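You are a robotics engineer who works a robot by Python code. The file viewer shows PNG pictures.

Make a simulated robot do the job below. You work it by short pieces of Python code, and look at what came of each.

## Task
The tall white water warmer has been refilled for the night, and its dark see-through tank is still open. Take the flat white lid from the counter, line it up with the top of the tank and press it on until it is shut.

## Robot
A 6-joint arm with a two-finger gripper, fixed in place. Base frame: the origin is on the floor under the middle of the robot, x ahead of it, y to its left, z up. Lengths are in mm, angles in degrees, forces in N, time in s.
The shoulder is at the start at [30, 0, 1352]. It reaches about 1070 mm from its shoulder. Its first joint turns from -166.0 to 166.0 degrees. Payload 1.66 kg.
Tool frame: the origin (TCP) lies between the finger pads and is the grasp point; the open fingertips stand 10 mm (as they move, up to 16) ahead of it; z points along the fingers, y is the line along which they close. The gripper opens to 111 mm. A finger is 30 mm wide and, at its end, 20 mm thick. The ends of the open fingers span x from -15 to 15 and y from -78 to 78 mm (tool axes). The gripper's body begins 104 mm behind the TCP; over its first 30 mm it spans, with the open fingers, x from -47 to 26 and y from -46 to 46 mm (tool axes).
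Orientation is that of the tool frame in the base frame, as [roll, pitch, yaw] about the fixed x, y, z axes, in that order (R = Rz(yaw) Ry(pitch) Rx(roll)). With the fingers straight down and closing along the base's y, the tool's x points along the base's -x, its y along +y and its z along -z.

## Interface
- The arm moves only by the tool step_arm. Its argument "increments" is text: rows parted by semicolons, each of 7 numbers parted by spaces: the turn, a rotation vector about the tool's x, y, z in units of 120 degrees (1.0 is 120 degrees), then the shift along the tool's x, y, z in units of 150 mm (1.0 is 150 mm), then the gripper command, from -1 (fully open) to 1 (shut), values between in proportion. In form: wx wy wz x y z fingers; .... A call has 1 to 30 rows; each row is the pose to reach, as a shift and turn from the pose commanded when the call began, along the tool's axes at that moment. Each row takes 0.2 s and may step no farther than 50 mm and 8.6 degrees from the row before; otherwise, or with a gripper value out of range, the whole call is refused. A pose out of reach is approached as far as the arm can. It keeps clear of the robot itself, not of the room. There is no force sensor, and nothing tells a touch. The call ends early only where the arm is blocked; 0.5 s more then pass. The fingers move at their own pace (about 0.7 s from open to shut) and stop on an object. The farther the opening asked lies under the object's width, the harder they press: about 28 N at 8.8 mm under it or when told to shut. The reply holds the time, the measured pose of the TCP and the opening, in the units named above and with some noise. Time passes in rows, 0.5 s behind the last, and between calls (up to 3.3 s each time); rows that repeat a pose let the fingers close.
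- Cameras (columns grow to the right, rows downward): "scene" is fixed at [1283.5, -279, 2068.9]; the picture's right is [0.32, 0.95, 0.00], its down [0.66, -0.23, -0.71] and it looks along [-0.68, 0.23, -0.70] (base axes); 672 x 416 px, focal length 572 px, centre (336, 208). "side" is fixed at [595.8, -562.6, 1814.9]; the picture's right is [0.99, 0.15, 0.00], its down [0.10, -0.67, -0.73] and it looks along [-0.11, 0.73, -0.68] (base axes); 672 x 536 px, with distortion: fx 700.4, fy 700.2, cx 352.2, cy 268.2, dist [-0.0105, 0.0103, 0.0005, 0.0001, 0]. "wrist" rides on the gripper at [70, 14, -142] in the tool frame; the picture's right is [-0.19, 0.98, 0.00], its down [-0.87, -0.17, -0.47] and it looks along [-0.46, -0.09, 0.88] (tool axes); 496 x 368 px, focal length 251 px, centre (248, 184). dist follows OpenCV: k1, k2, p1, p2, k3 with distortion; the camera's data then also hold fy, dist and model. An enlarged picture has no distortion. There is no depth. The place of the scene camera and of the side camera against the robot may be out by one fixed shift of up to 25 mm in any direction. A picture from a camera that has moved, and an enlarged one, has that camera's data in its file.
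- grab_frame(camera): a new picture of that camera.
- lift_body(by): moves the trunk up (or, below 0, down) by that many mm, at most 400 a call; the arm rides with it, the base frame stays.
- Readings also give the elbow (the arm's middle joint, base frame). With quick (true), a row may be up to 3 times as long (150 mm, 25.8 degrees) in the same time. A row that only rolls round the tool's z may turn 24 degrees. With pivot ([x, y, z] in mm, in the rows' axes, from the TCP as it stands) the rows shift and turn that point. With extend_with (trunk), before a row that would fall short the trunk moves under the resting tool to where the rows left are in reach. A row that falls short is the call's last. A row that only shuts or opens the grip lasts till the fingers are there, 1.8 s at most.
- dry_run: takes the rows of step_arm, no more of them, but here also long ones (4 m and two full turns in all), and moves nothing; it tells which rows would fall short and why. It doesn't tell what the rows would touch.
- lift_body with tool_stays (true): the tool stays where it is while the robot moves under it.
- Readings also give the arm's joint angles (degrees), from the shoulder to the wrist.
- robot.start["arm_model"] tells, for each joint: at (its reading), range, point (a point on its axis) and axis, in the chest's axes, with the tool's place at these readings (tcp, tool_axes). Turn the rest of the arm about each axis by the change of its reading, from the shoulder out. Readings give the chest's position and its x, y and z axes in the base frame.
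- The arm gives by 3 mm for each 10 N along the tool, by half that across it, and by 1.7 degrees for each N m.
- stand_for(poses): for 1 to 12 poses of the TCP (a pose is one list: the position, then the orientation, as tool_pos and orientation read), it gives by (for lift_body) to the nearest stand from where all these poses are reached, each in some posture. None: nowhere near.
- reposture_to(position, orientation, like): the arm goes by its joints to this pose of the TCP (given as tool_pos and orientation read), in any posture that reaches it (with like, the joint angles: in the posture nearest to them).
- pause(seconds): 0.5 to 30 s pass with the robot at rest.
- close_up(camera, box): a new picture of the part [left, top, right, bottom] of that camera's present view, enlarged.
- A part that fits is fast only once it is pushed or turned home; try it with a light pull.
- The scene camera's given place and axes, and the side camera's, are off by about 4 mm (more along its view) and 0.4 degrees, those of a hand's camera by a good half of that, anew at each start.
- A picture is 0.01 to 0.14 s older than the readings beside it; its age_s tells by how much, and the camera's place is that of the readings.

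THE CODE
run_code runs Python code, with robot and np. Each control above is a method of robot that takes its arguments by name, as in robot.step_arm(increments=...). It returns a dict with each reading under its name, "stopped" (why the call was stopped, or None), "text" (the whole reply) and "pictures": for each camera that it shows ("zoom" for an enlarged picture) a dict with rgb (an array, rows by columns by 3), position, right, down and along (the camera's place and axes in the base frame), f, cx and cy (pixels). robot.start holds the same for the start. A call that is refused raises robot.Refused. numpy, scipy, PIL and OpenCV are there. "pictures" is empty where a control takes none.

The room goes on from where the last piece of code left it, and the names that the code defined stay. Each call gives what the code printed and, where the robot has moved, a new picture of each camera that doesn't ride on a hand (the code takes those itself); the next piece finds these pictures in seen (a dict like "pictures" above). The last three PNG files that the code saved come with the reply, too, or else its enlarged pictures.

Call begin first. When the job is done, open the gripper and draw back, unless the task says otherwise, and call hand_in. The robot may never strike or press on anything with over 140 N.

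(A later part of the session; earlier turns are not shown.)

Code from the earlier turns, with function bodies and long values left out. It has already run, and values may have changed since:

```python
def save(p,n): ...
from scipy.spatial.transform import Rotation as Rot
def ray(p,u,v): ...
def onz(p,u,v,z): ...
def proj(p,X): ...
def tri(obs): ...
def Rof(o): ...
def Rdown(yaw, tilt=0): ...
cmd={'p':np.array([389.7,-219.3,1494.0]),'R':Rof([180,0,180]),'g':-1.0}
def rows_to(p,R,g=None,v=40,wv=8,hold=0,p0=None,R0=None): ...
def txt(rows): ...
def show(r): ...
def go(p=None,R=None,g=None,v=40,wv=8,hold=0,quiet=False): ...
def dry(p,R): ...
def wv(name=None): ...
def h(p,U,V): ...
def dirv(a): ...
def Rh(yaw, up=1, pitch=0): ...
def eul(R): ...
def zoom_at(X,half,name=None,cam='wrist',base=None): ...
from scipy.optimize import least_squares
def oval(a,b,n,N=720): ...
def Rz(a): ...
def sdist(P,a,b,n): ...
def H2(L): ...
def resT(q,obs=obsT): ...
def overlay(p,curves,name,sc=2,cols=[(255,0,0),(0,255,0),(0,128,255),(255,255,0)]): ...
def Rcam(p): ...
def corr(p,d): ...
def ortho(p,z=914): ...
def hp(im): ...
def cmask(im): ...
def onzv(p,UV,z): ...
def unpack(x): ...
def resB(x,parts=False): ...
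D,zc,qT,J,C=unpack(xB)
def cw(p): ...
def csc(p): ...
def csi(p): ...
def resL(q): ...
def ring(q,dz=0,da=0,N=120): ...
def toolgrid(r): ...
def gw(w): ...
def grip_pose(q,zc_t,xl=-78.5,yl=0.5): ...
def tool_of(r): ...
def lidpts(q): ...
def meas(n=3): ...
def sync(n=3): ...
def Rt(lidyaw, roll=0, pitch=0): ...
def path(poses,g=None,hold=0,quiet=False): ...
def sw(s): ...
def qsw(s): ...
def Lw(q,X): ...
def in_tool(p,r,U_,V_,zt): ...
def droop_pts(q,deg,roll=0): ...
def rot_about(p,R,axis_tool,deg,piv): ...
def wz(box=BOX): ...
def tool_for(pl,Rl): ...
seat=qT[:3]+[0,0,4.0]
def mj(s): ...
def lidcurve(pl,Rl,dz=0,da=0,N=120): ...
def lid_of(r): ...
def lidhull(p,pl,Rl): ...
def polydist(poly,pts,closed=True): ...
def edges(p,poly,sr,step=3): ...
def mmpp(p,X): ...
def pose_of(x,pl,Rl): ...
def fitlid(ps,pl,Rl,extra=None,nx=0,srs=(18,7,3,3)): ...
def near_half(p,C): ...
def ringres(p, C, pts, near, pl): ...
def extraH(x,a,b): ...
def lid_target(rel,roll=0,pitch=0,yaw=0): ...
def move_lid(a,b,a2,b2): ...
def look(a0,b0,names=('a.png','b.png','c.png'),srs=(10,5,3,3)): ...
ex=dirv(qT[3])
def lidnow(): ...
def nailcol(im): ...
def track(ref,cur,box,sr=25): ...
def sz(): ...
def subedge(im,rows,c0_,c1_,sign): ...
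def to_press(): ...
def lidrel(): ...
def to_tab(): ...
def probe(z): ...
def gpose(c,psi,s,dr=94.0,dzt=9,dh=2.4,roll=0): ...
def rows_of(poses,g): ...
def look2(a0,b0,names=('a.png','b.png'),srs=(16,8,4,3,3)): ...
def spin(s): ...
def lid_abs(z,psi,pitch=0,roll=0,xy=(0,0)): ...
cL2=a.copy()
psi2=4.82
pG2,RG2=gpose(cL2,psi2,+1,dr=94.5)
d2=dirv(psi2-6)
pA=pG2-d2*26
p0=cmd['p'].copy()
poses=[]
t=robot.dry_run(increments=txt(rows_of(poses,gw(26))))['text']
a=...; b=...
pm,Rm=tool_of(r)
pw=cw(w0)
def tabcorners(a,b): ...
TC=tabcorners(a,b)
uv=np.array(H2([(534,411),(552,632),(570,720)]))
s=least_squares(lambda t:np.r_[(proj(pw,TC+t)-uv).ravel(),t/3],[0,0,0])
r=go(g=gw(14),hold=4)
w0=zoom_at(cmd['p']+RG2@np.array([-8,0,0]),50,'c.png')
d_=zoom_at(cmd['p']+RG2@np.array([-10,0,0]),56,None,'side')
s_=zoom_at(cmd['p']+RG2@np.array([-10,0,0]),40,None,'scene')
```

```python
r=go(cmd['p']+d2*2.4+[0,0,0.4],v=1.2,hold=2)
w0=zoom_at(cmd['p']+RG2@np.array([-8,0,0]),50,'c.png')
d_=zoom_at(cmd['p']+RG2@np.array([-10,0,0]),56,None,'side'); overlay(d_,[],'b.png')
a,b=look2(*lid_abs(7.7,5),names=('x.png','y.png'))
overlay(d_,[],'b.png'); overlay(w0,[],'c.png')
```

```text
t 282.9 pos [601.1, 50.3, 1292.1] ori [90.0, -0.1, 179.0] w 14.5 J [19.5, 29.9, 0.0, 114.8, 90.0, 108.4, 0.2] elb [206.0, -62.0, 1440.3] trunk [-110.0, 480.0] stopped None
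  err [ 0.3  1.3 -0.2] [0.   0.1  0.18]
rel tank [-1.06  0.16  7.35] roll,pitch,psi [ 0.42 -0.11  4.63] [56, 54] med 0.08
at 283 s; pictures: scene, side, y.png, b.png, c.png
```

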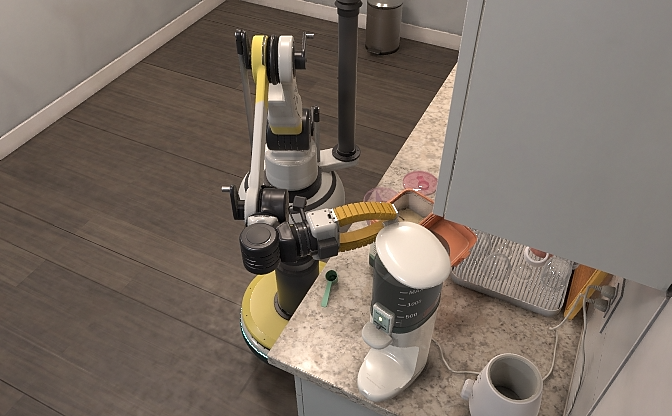

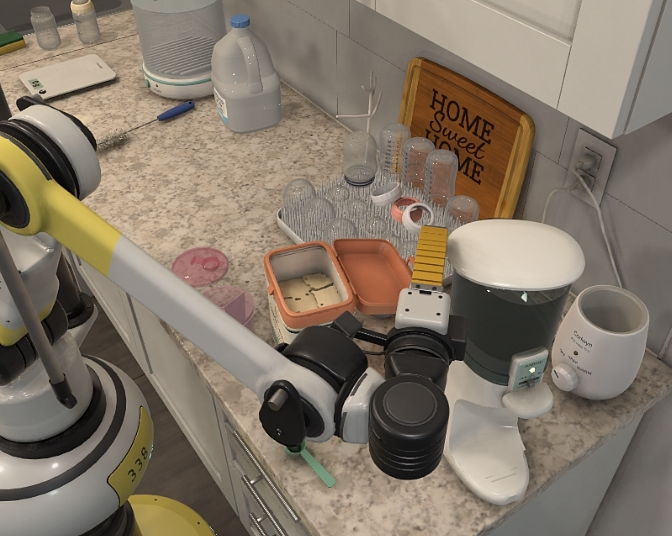

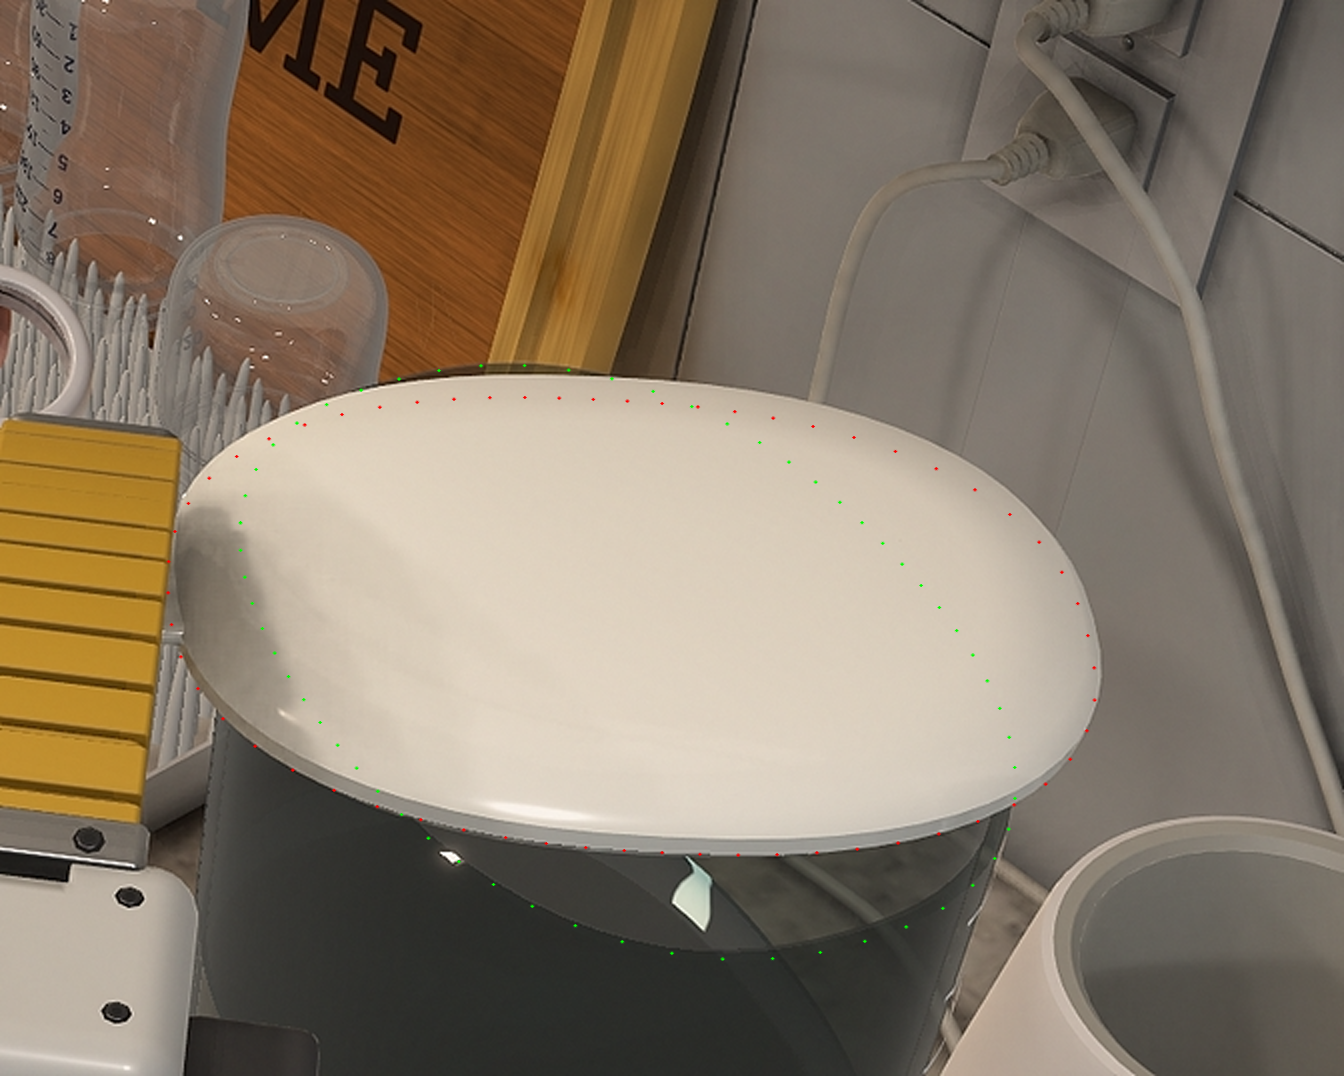

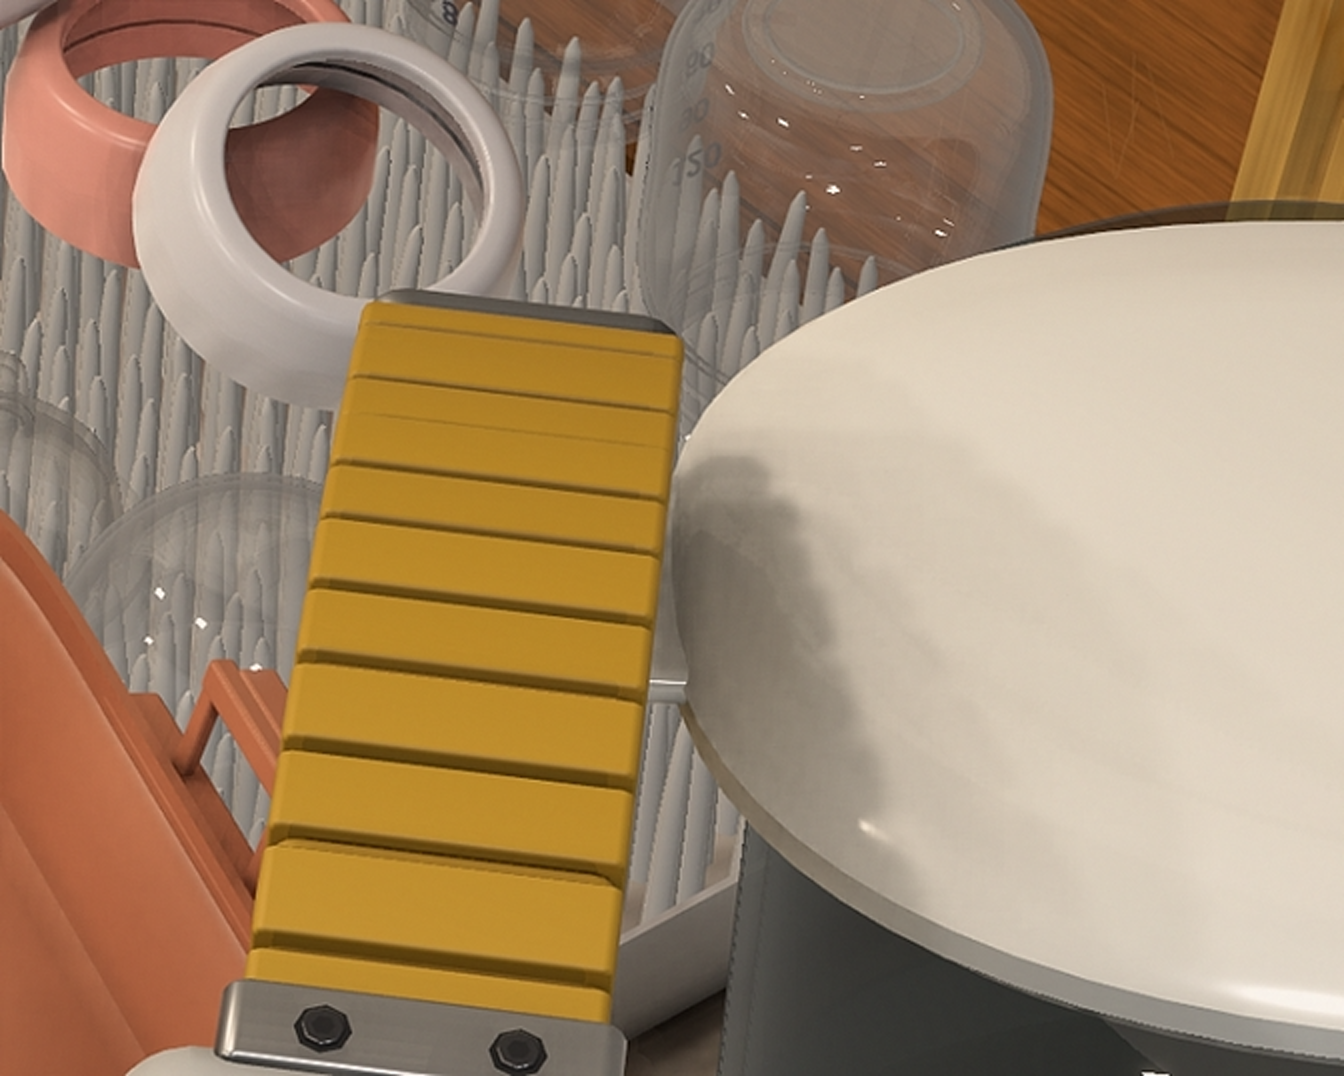

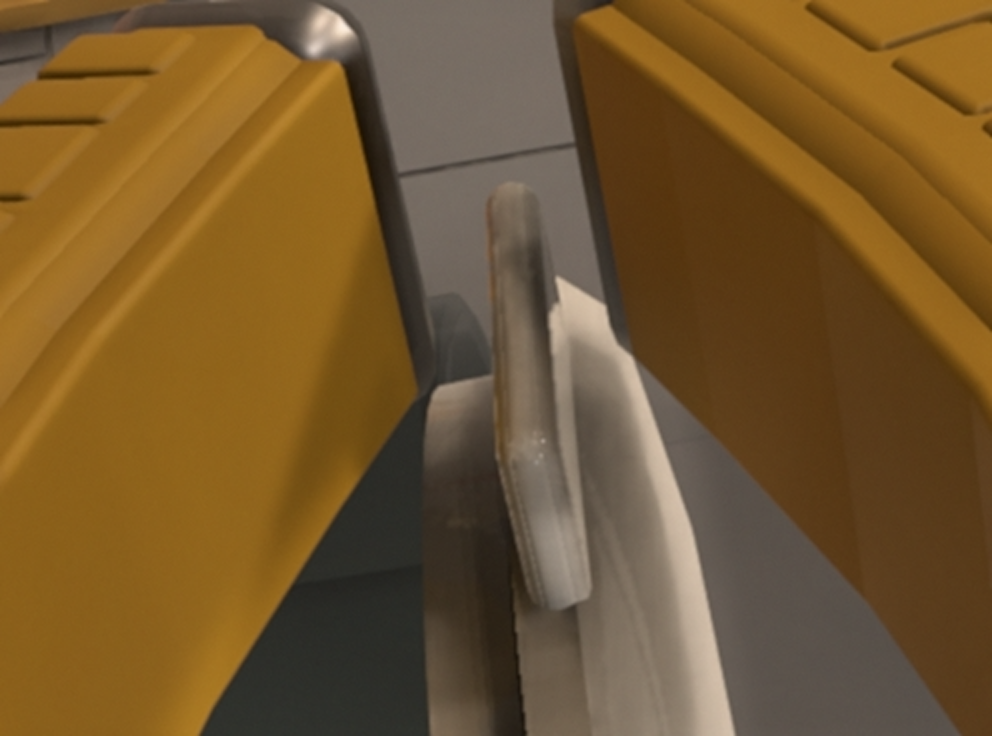

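```python
r=go(g=1,hold=5)
pg0,Rg0=cmd['p'].copy(),cmd['R'].copy(); PV=np.array([-9,0,7.])
poses=[rot_about(pg0+[0,0,20*s],Rg0,[0,0,1],-4.5*min(1,s*1.6),PV) for s in(.05,.15,.3,.5,.7,.88,1)]
r=path(poses)
a,b=look2(*lid_abs(27.5,4.7)); w0=zoom_at(cmd['p']+cmd['R']@np.array([-8,0,0]),70,'c.png')
```

```text
t 284.7 pos [601.0, 50.1, 1292.3] ori [90.0, -0.1, 179.0] w 0.8 J [19.5, 29.9, 0.0, 114.8, 90.0, 108.4, 0.2] elb [206.0, -62.0, 1440.3] trunk [-110.0, 480.0] stopped None
  err [0.2 1.1 0. ] [0.   0.1  0.18]
t 286.5 pos [601.7, 48.5, 1310.8] ori [89.9, 4.2, 178.9] w 0.8 J [19.5, 28.8, 0.0, 112.1, 90.1, 108.4, -4.2] elb [200.9, -59.5, 1440.9] trunk [-110.0, 480.0] stopped None
  err [ 0.8 -0.5 -0.8] [0.11 0.3  0.09]
rel tank [-0.85 -0.51 27.51] roll,pitch,psi [-0.22 -0.85  4.66] [53, 55] med 0.09
at 287 s; pictures: scene, side, a.png, b.png, c.png
```

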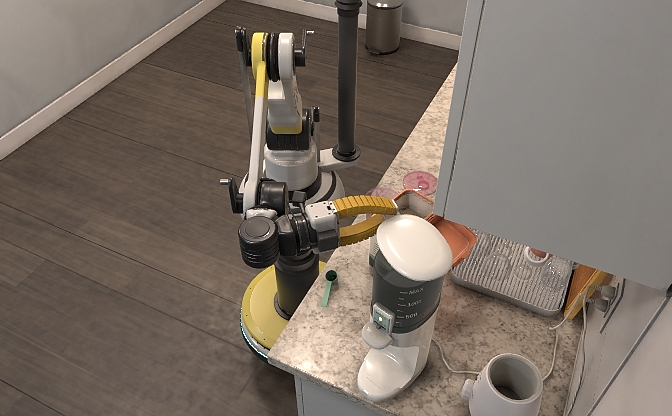

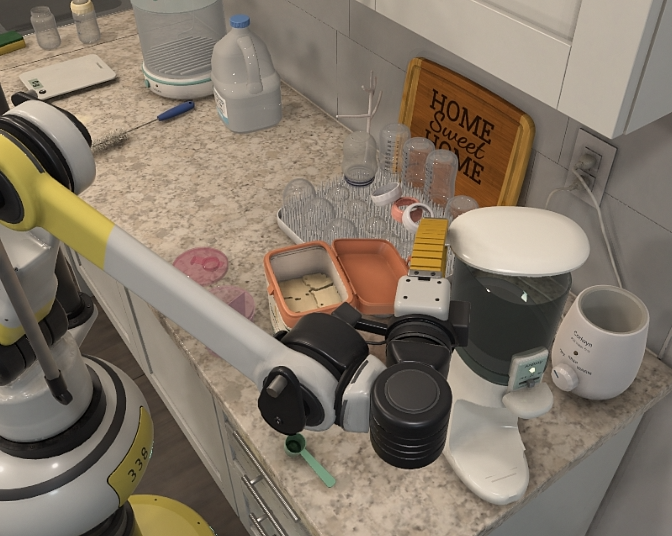

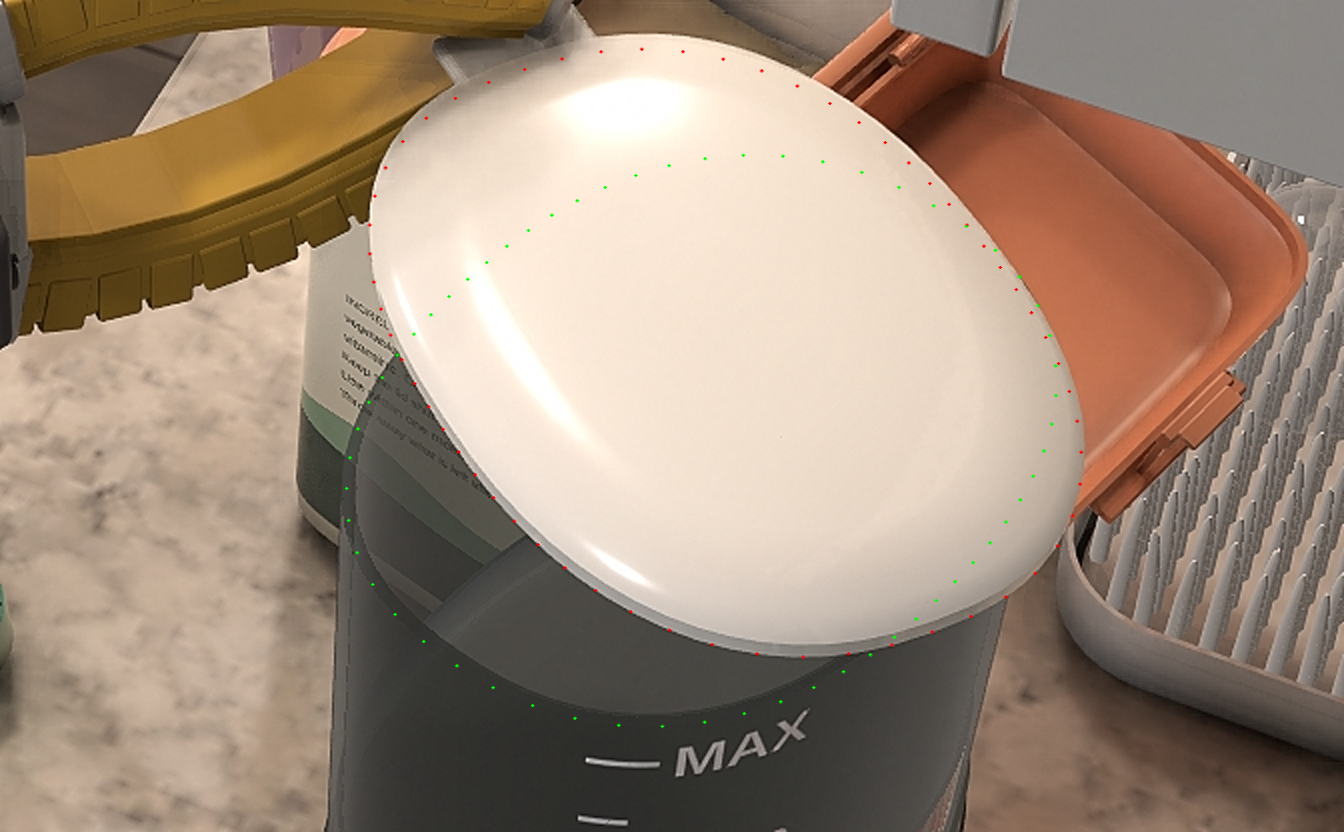

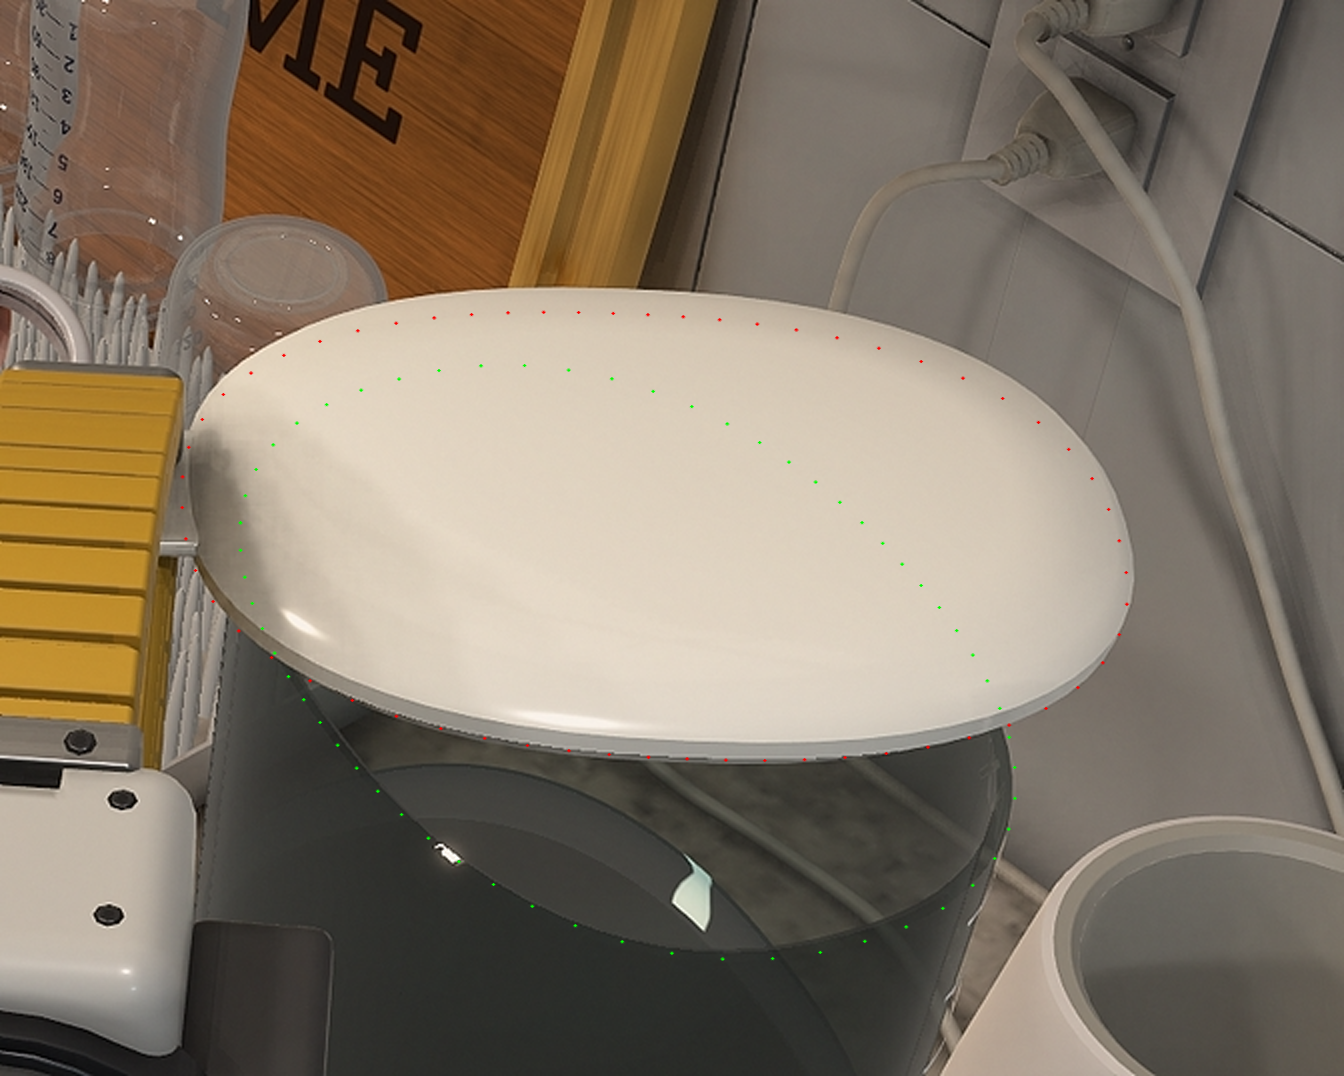

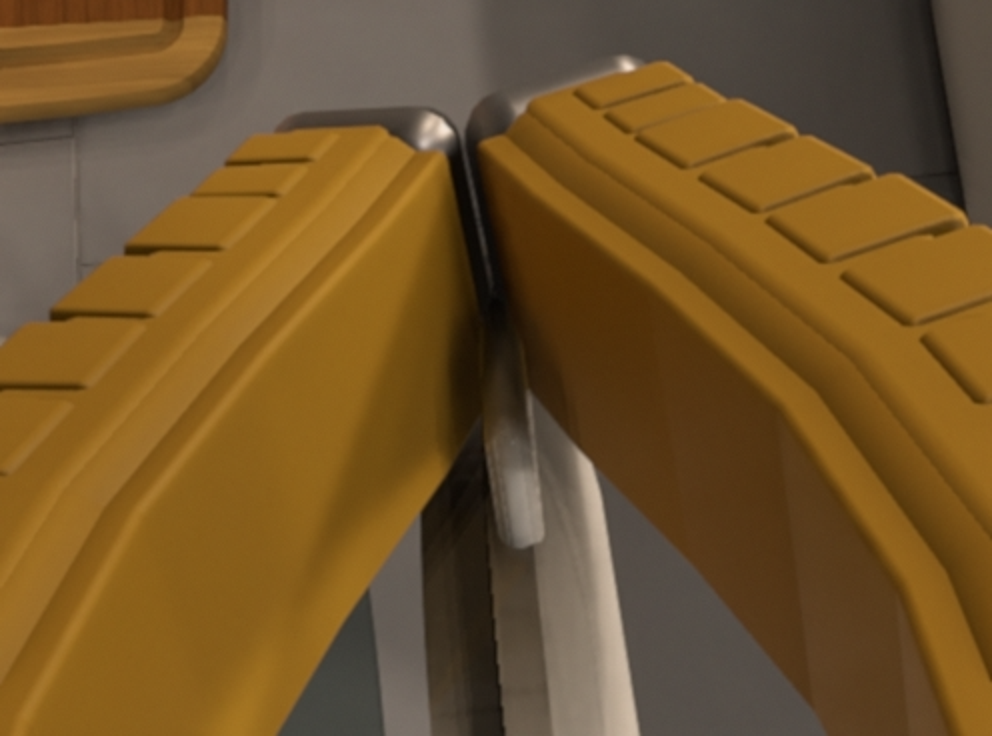

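```python
PSI=qT[3]-180+0.3
p0,R0=cmd['p'].copy(),cmd['R'].copy(); cc=np.r_[seat[:2]+ex[:2]*2,a[2]+2]; a0=a.copy(); b0=b.copy()
tot=PSI-4.66
poses=[spin((1-np.cos(np.pi*i/16))/2) for i in range(1,17)]
t=robot.dry_run(increments=txt(rows_of(poses,1)))['text']; print(t)
if 'every row' in t:
    r=path(poses)
    a,b=look2(cc+[0,0,-2],Rz(tot)@b0); w0=zoom_at(cmd['p']+cmd['R']@np.array([-8,-5,0]),70,'c.png')
```

```text
every row is in reach
t 290.0 pos [644.2, 141.1, 1312.3] ori [90.0, 4.2, 113.8] w 0.8 J [-6.0, -1.7, 0.0, 120.2, 90.2, 18.1, -4.4] elb [17.7, 0.1, 1483.6] trunk [-110.0, 480.0] stopped None
  err [ 0.5 -0.8 -1.3] [ 0.27  0.12 -0.25]
rel tank [ 2.11  0.63 25.41] roll,pitch,psi [ -0.23   2.24 -58.91] [52, 51] med 0.17
at 290 s; pictures: scene, side, a.png, b.png, c.png
```

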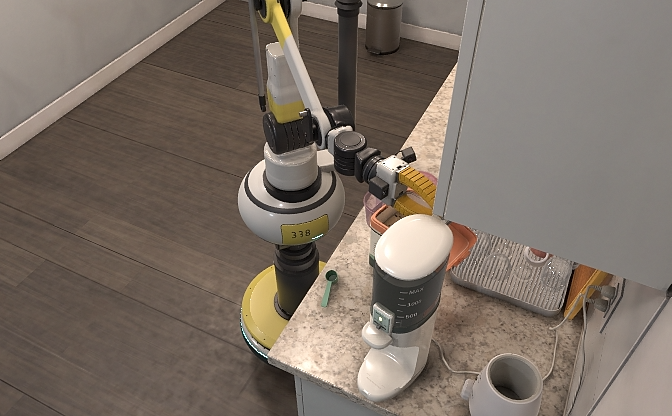

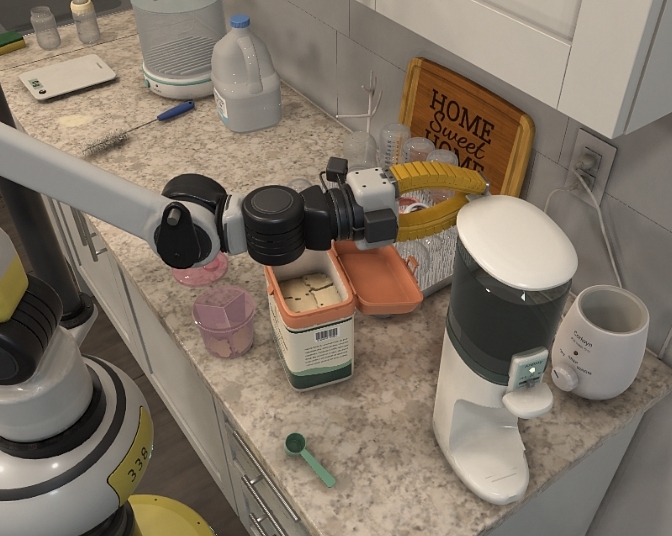

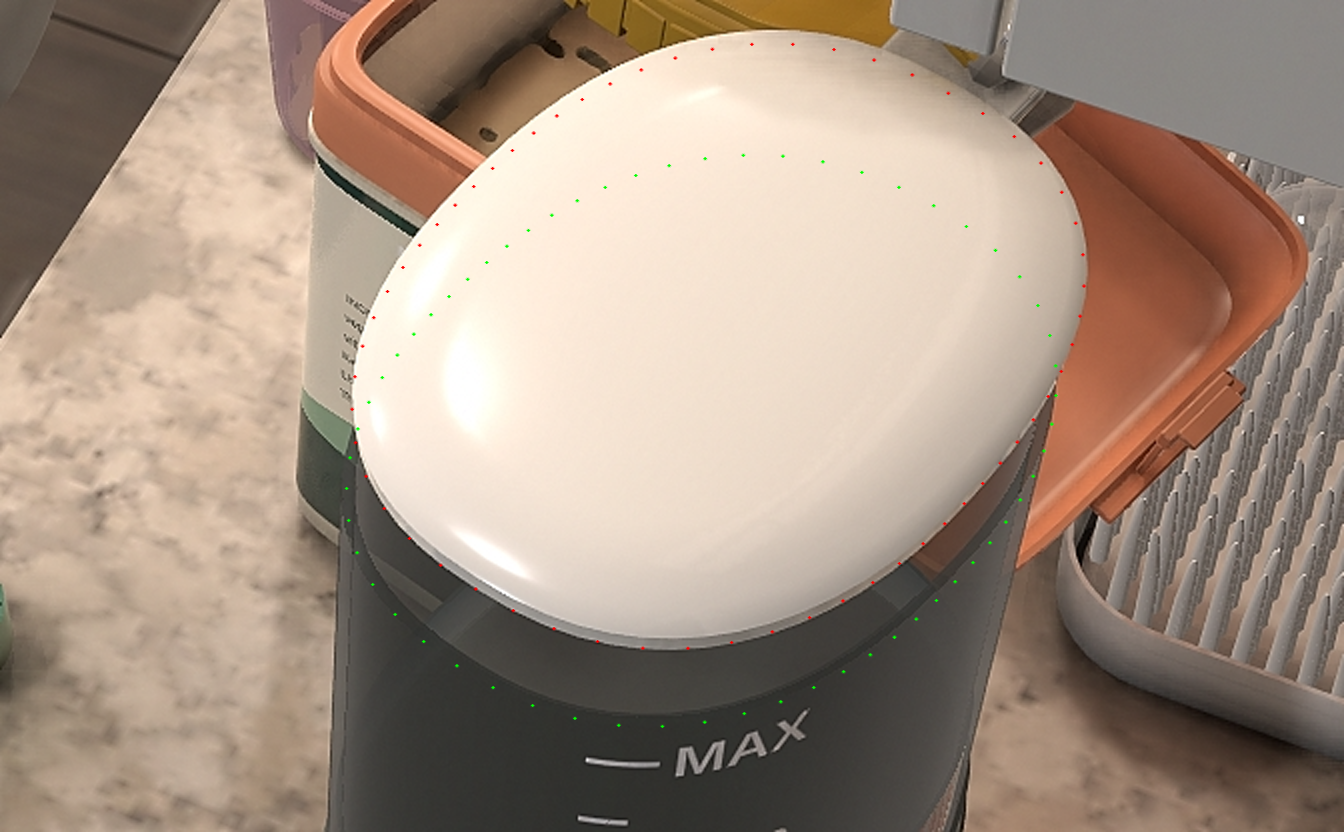

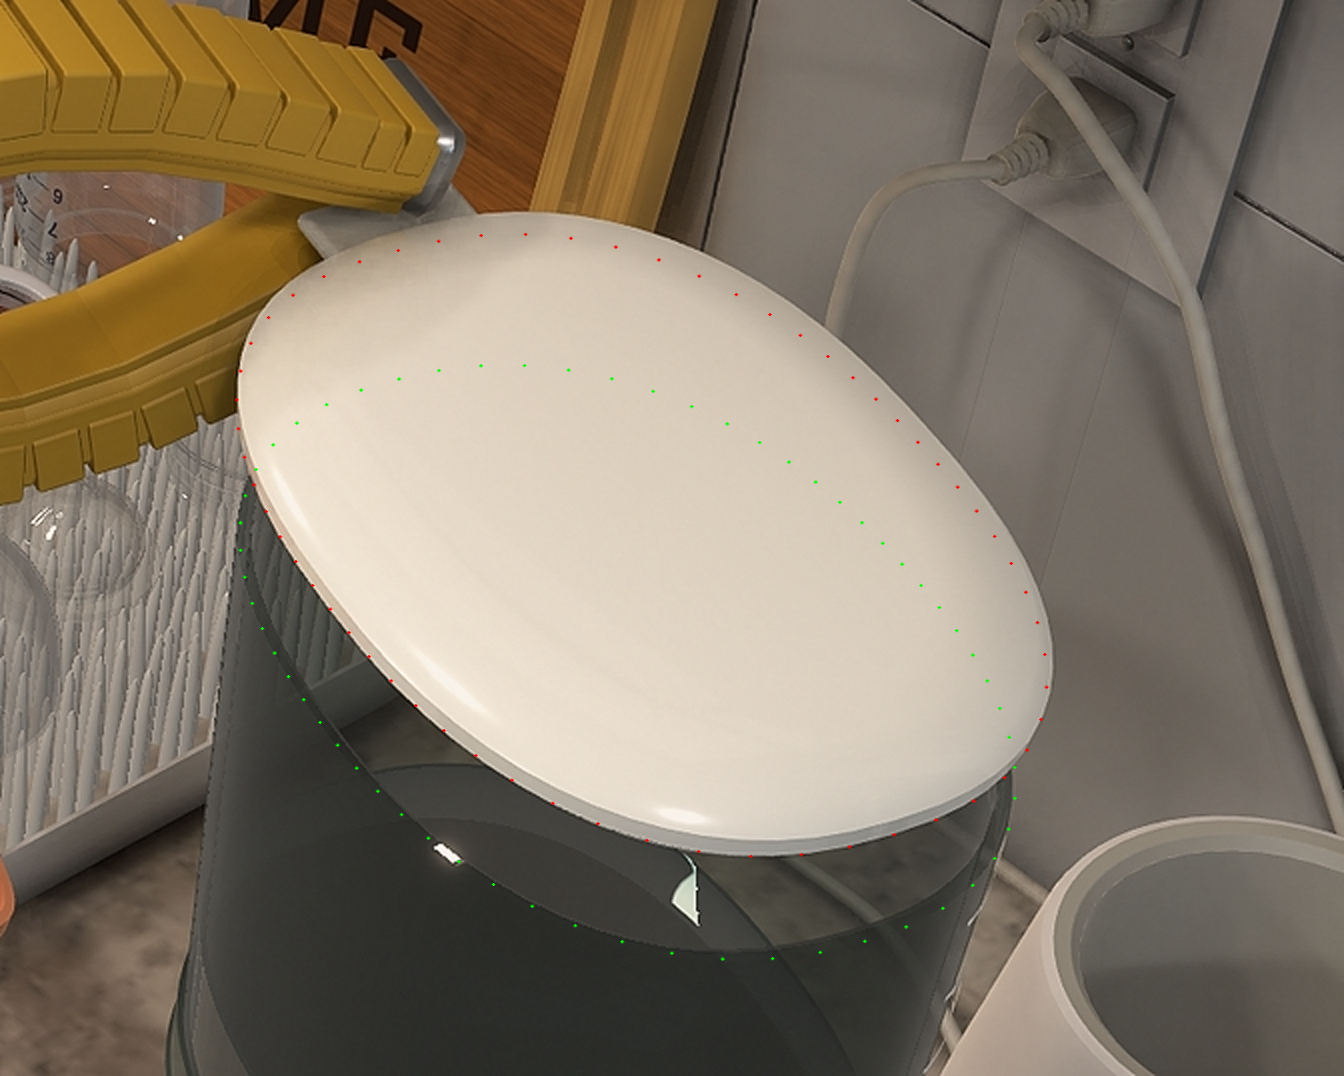

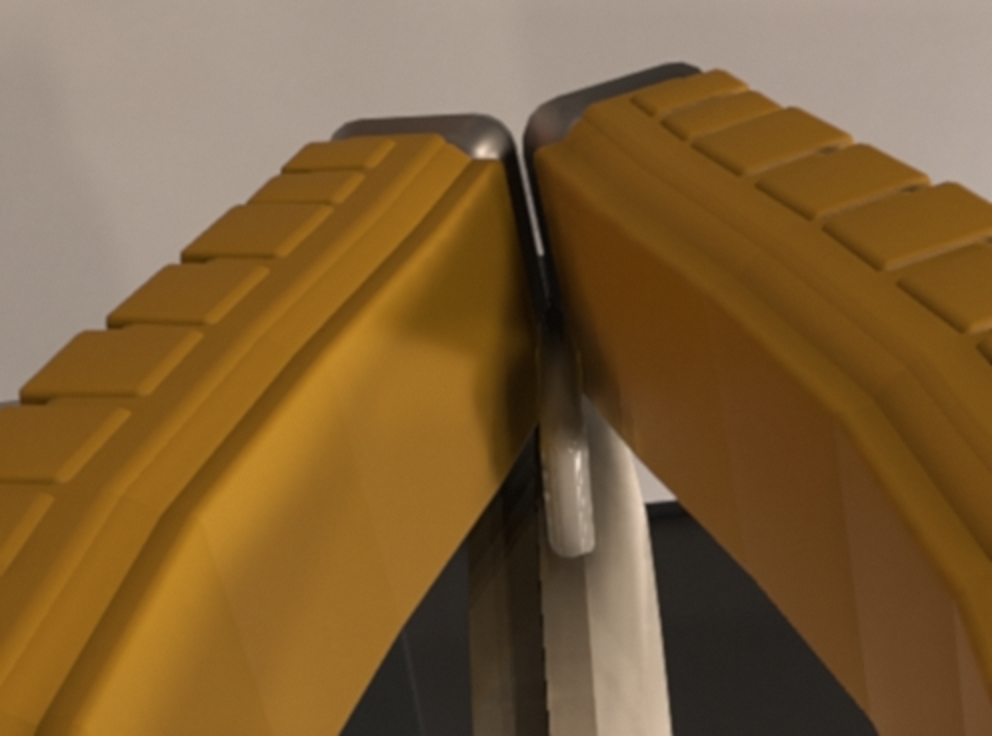

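```python
t1=lid_abs(23,-60.0,0.6,0,(2.2,0)); P1=move_lid(a,b,*t1); t2=lid_abs(11,-60.0,0.6,0,(2.2,0)); P2=move_lid(a,b,*t2)
mid=((cmd['p']+P1[0])/2,cmd['R']@Rot.from_rotvec(Rot.from_matrix(cmd['R'].T@P1[1]).as_rotvec()/2).as_matrix())
r=path([mid,P1]+[(P1[0]+(P2[0]-P1[0])*s,P1[1]) for s in(.25,.5,.75,1)])
a,b=look2(*t2); w0=zoom_at(cmd['p']+cmd['R']@np.array([-25,-5,0]),70,'c.png')
```

```text
t 291.4 pos [645.9, 144.9, 1296.5] ori [89.8, 6.1, 113.0] w 0.8 J [-6.9, 0.2, 0.0, 123.8, 90.8, 16.1, -6.9] elb [31.4, 2.8, 1482.7] trunk [-110.0, 480.0] stopped None
  err [0.3 1.6 0.1] [-0.09  0.21  0.06]
rel tank [ 2.25 -0.49 11.51] roll,pitch,psi [ -0.34   0.46 -60.21] [50, 53] med 0.17
at 291 s; pictures: scene, side, a.png, b.png, c.png
```

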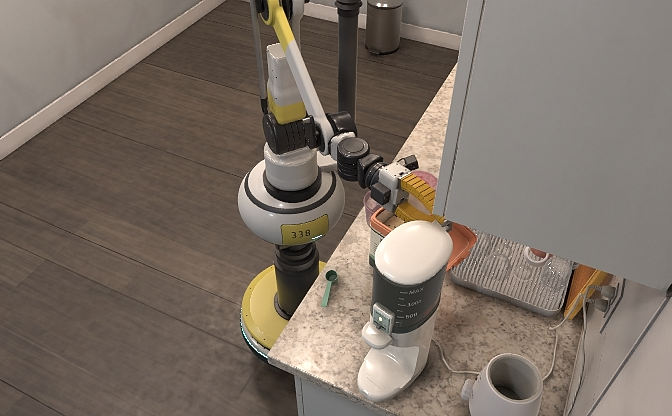

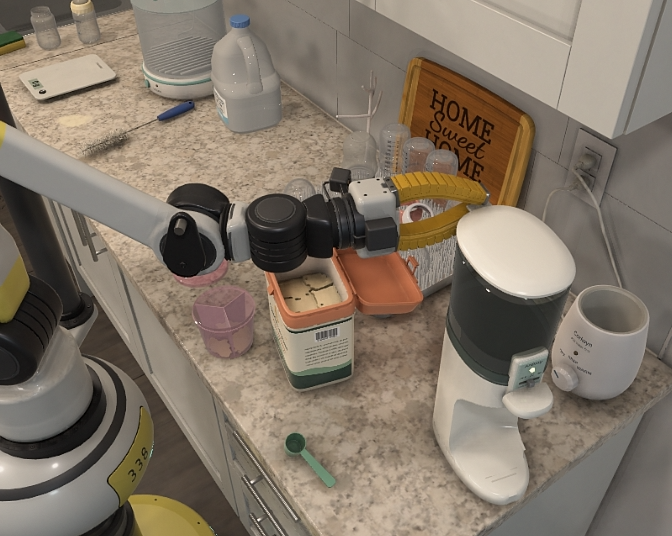

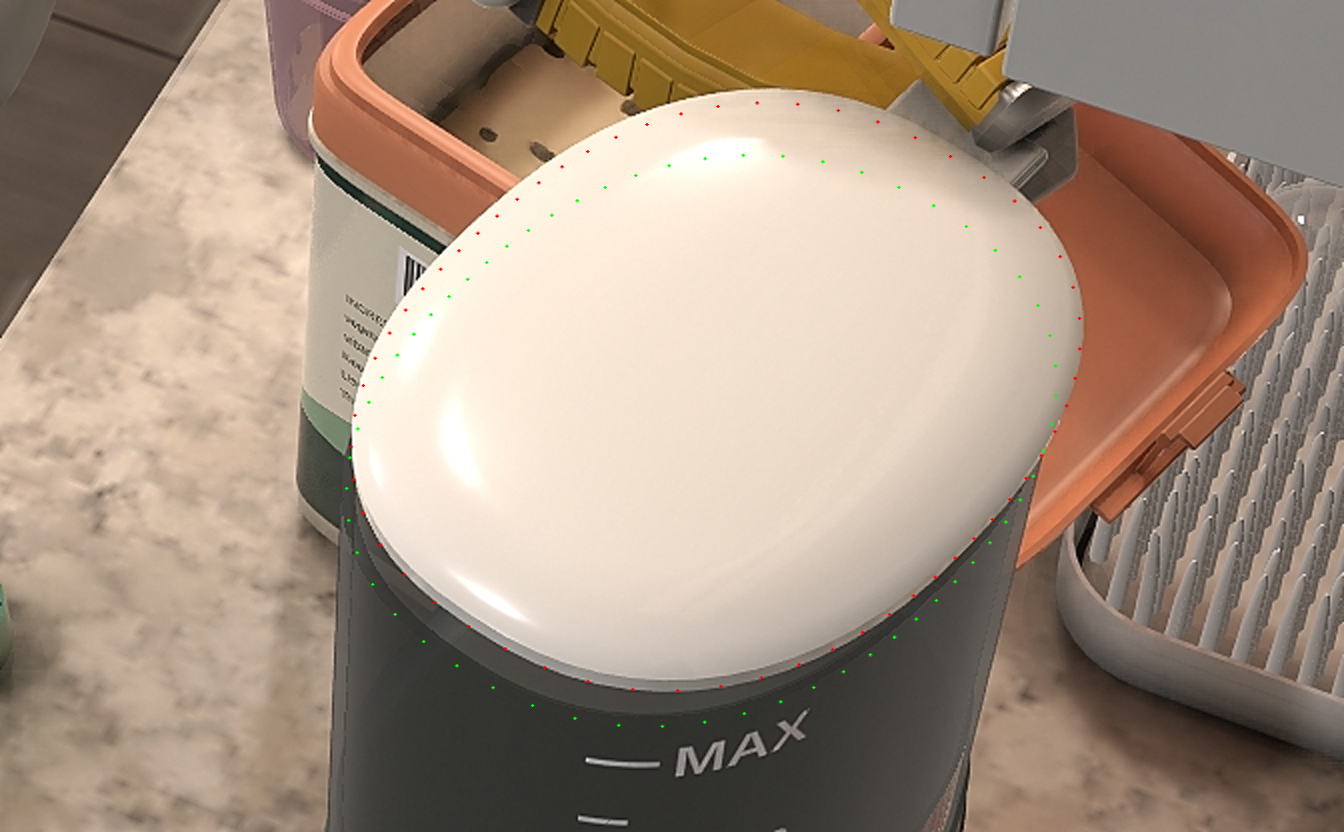

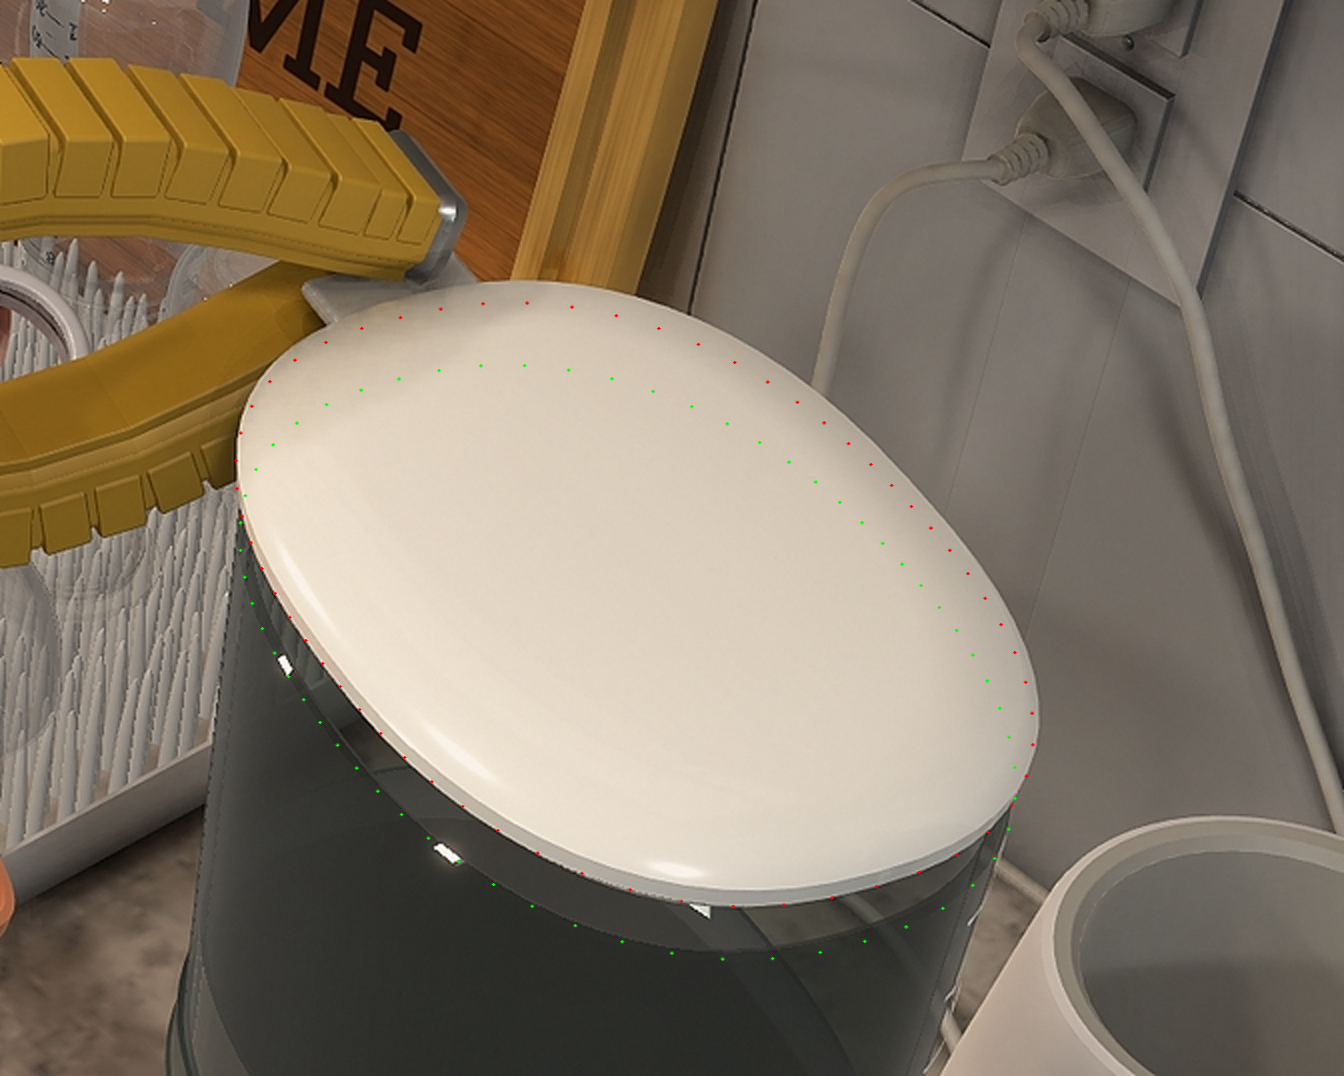

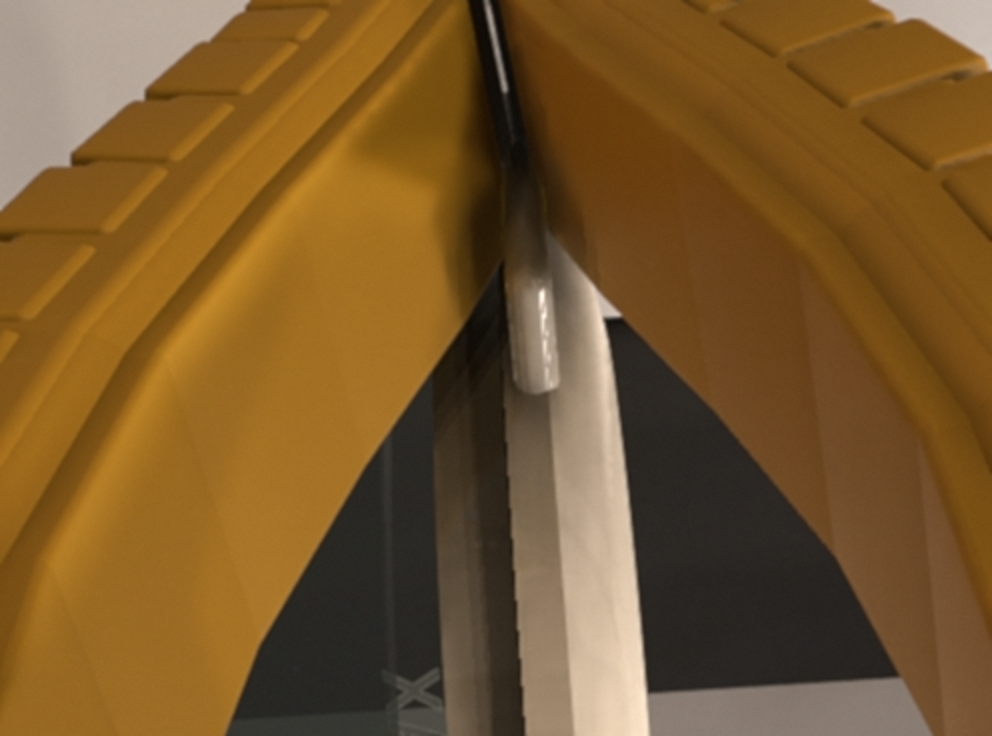

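```python
tg=[lid_abs(z,-60.0,0.8,0,(0.7,0)) for z in (10,9,7.5,6,4.5,3)]
path([move_lid(a,b,*t) for t in tg])
a,b=look2(*tg[-1])
print(cmd)
```

```text
t 293.1 pos [645.7, 142.1, 1287.7] ori [89.5, 5.7, 112.9] w 0.8 J [-6.6, 1.1, 0.0, 125.6, 91.8, 16.4, -7.4] elb [36.8, 0.6, 1486.5] trunk [-110.0, 480.0] stopped None
  err [ 0.   0.6 -0.8] [-0.07  0.22 -0.22]
rel tank [1.17 1.03 3.21] roll,pitch,psi [  0.02   0.86 -60.25] [52, 52] med 0.17
{'p': array([ 645.67492325,  141.51916632, 1288.49061224]), 'R': array([[-0.39027175, -0.05080586,  0.91929687],
       [ 0.9152865 ,  0.08670478,  0.39336104],
       [-0.09969248,  0.99493771,  0.01266349]]), 'g': 1}
at 293 s; pictures: scene, side, a.png, b.png
```

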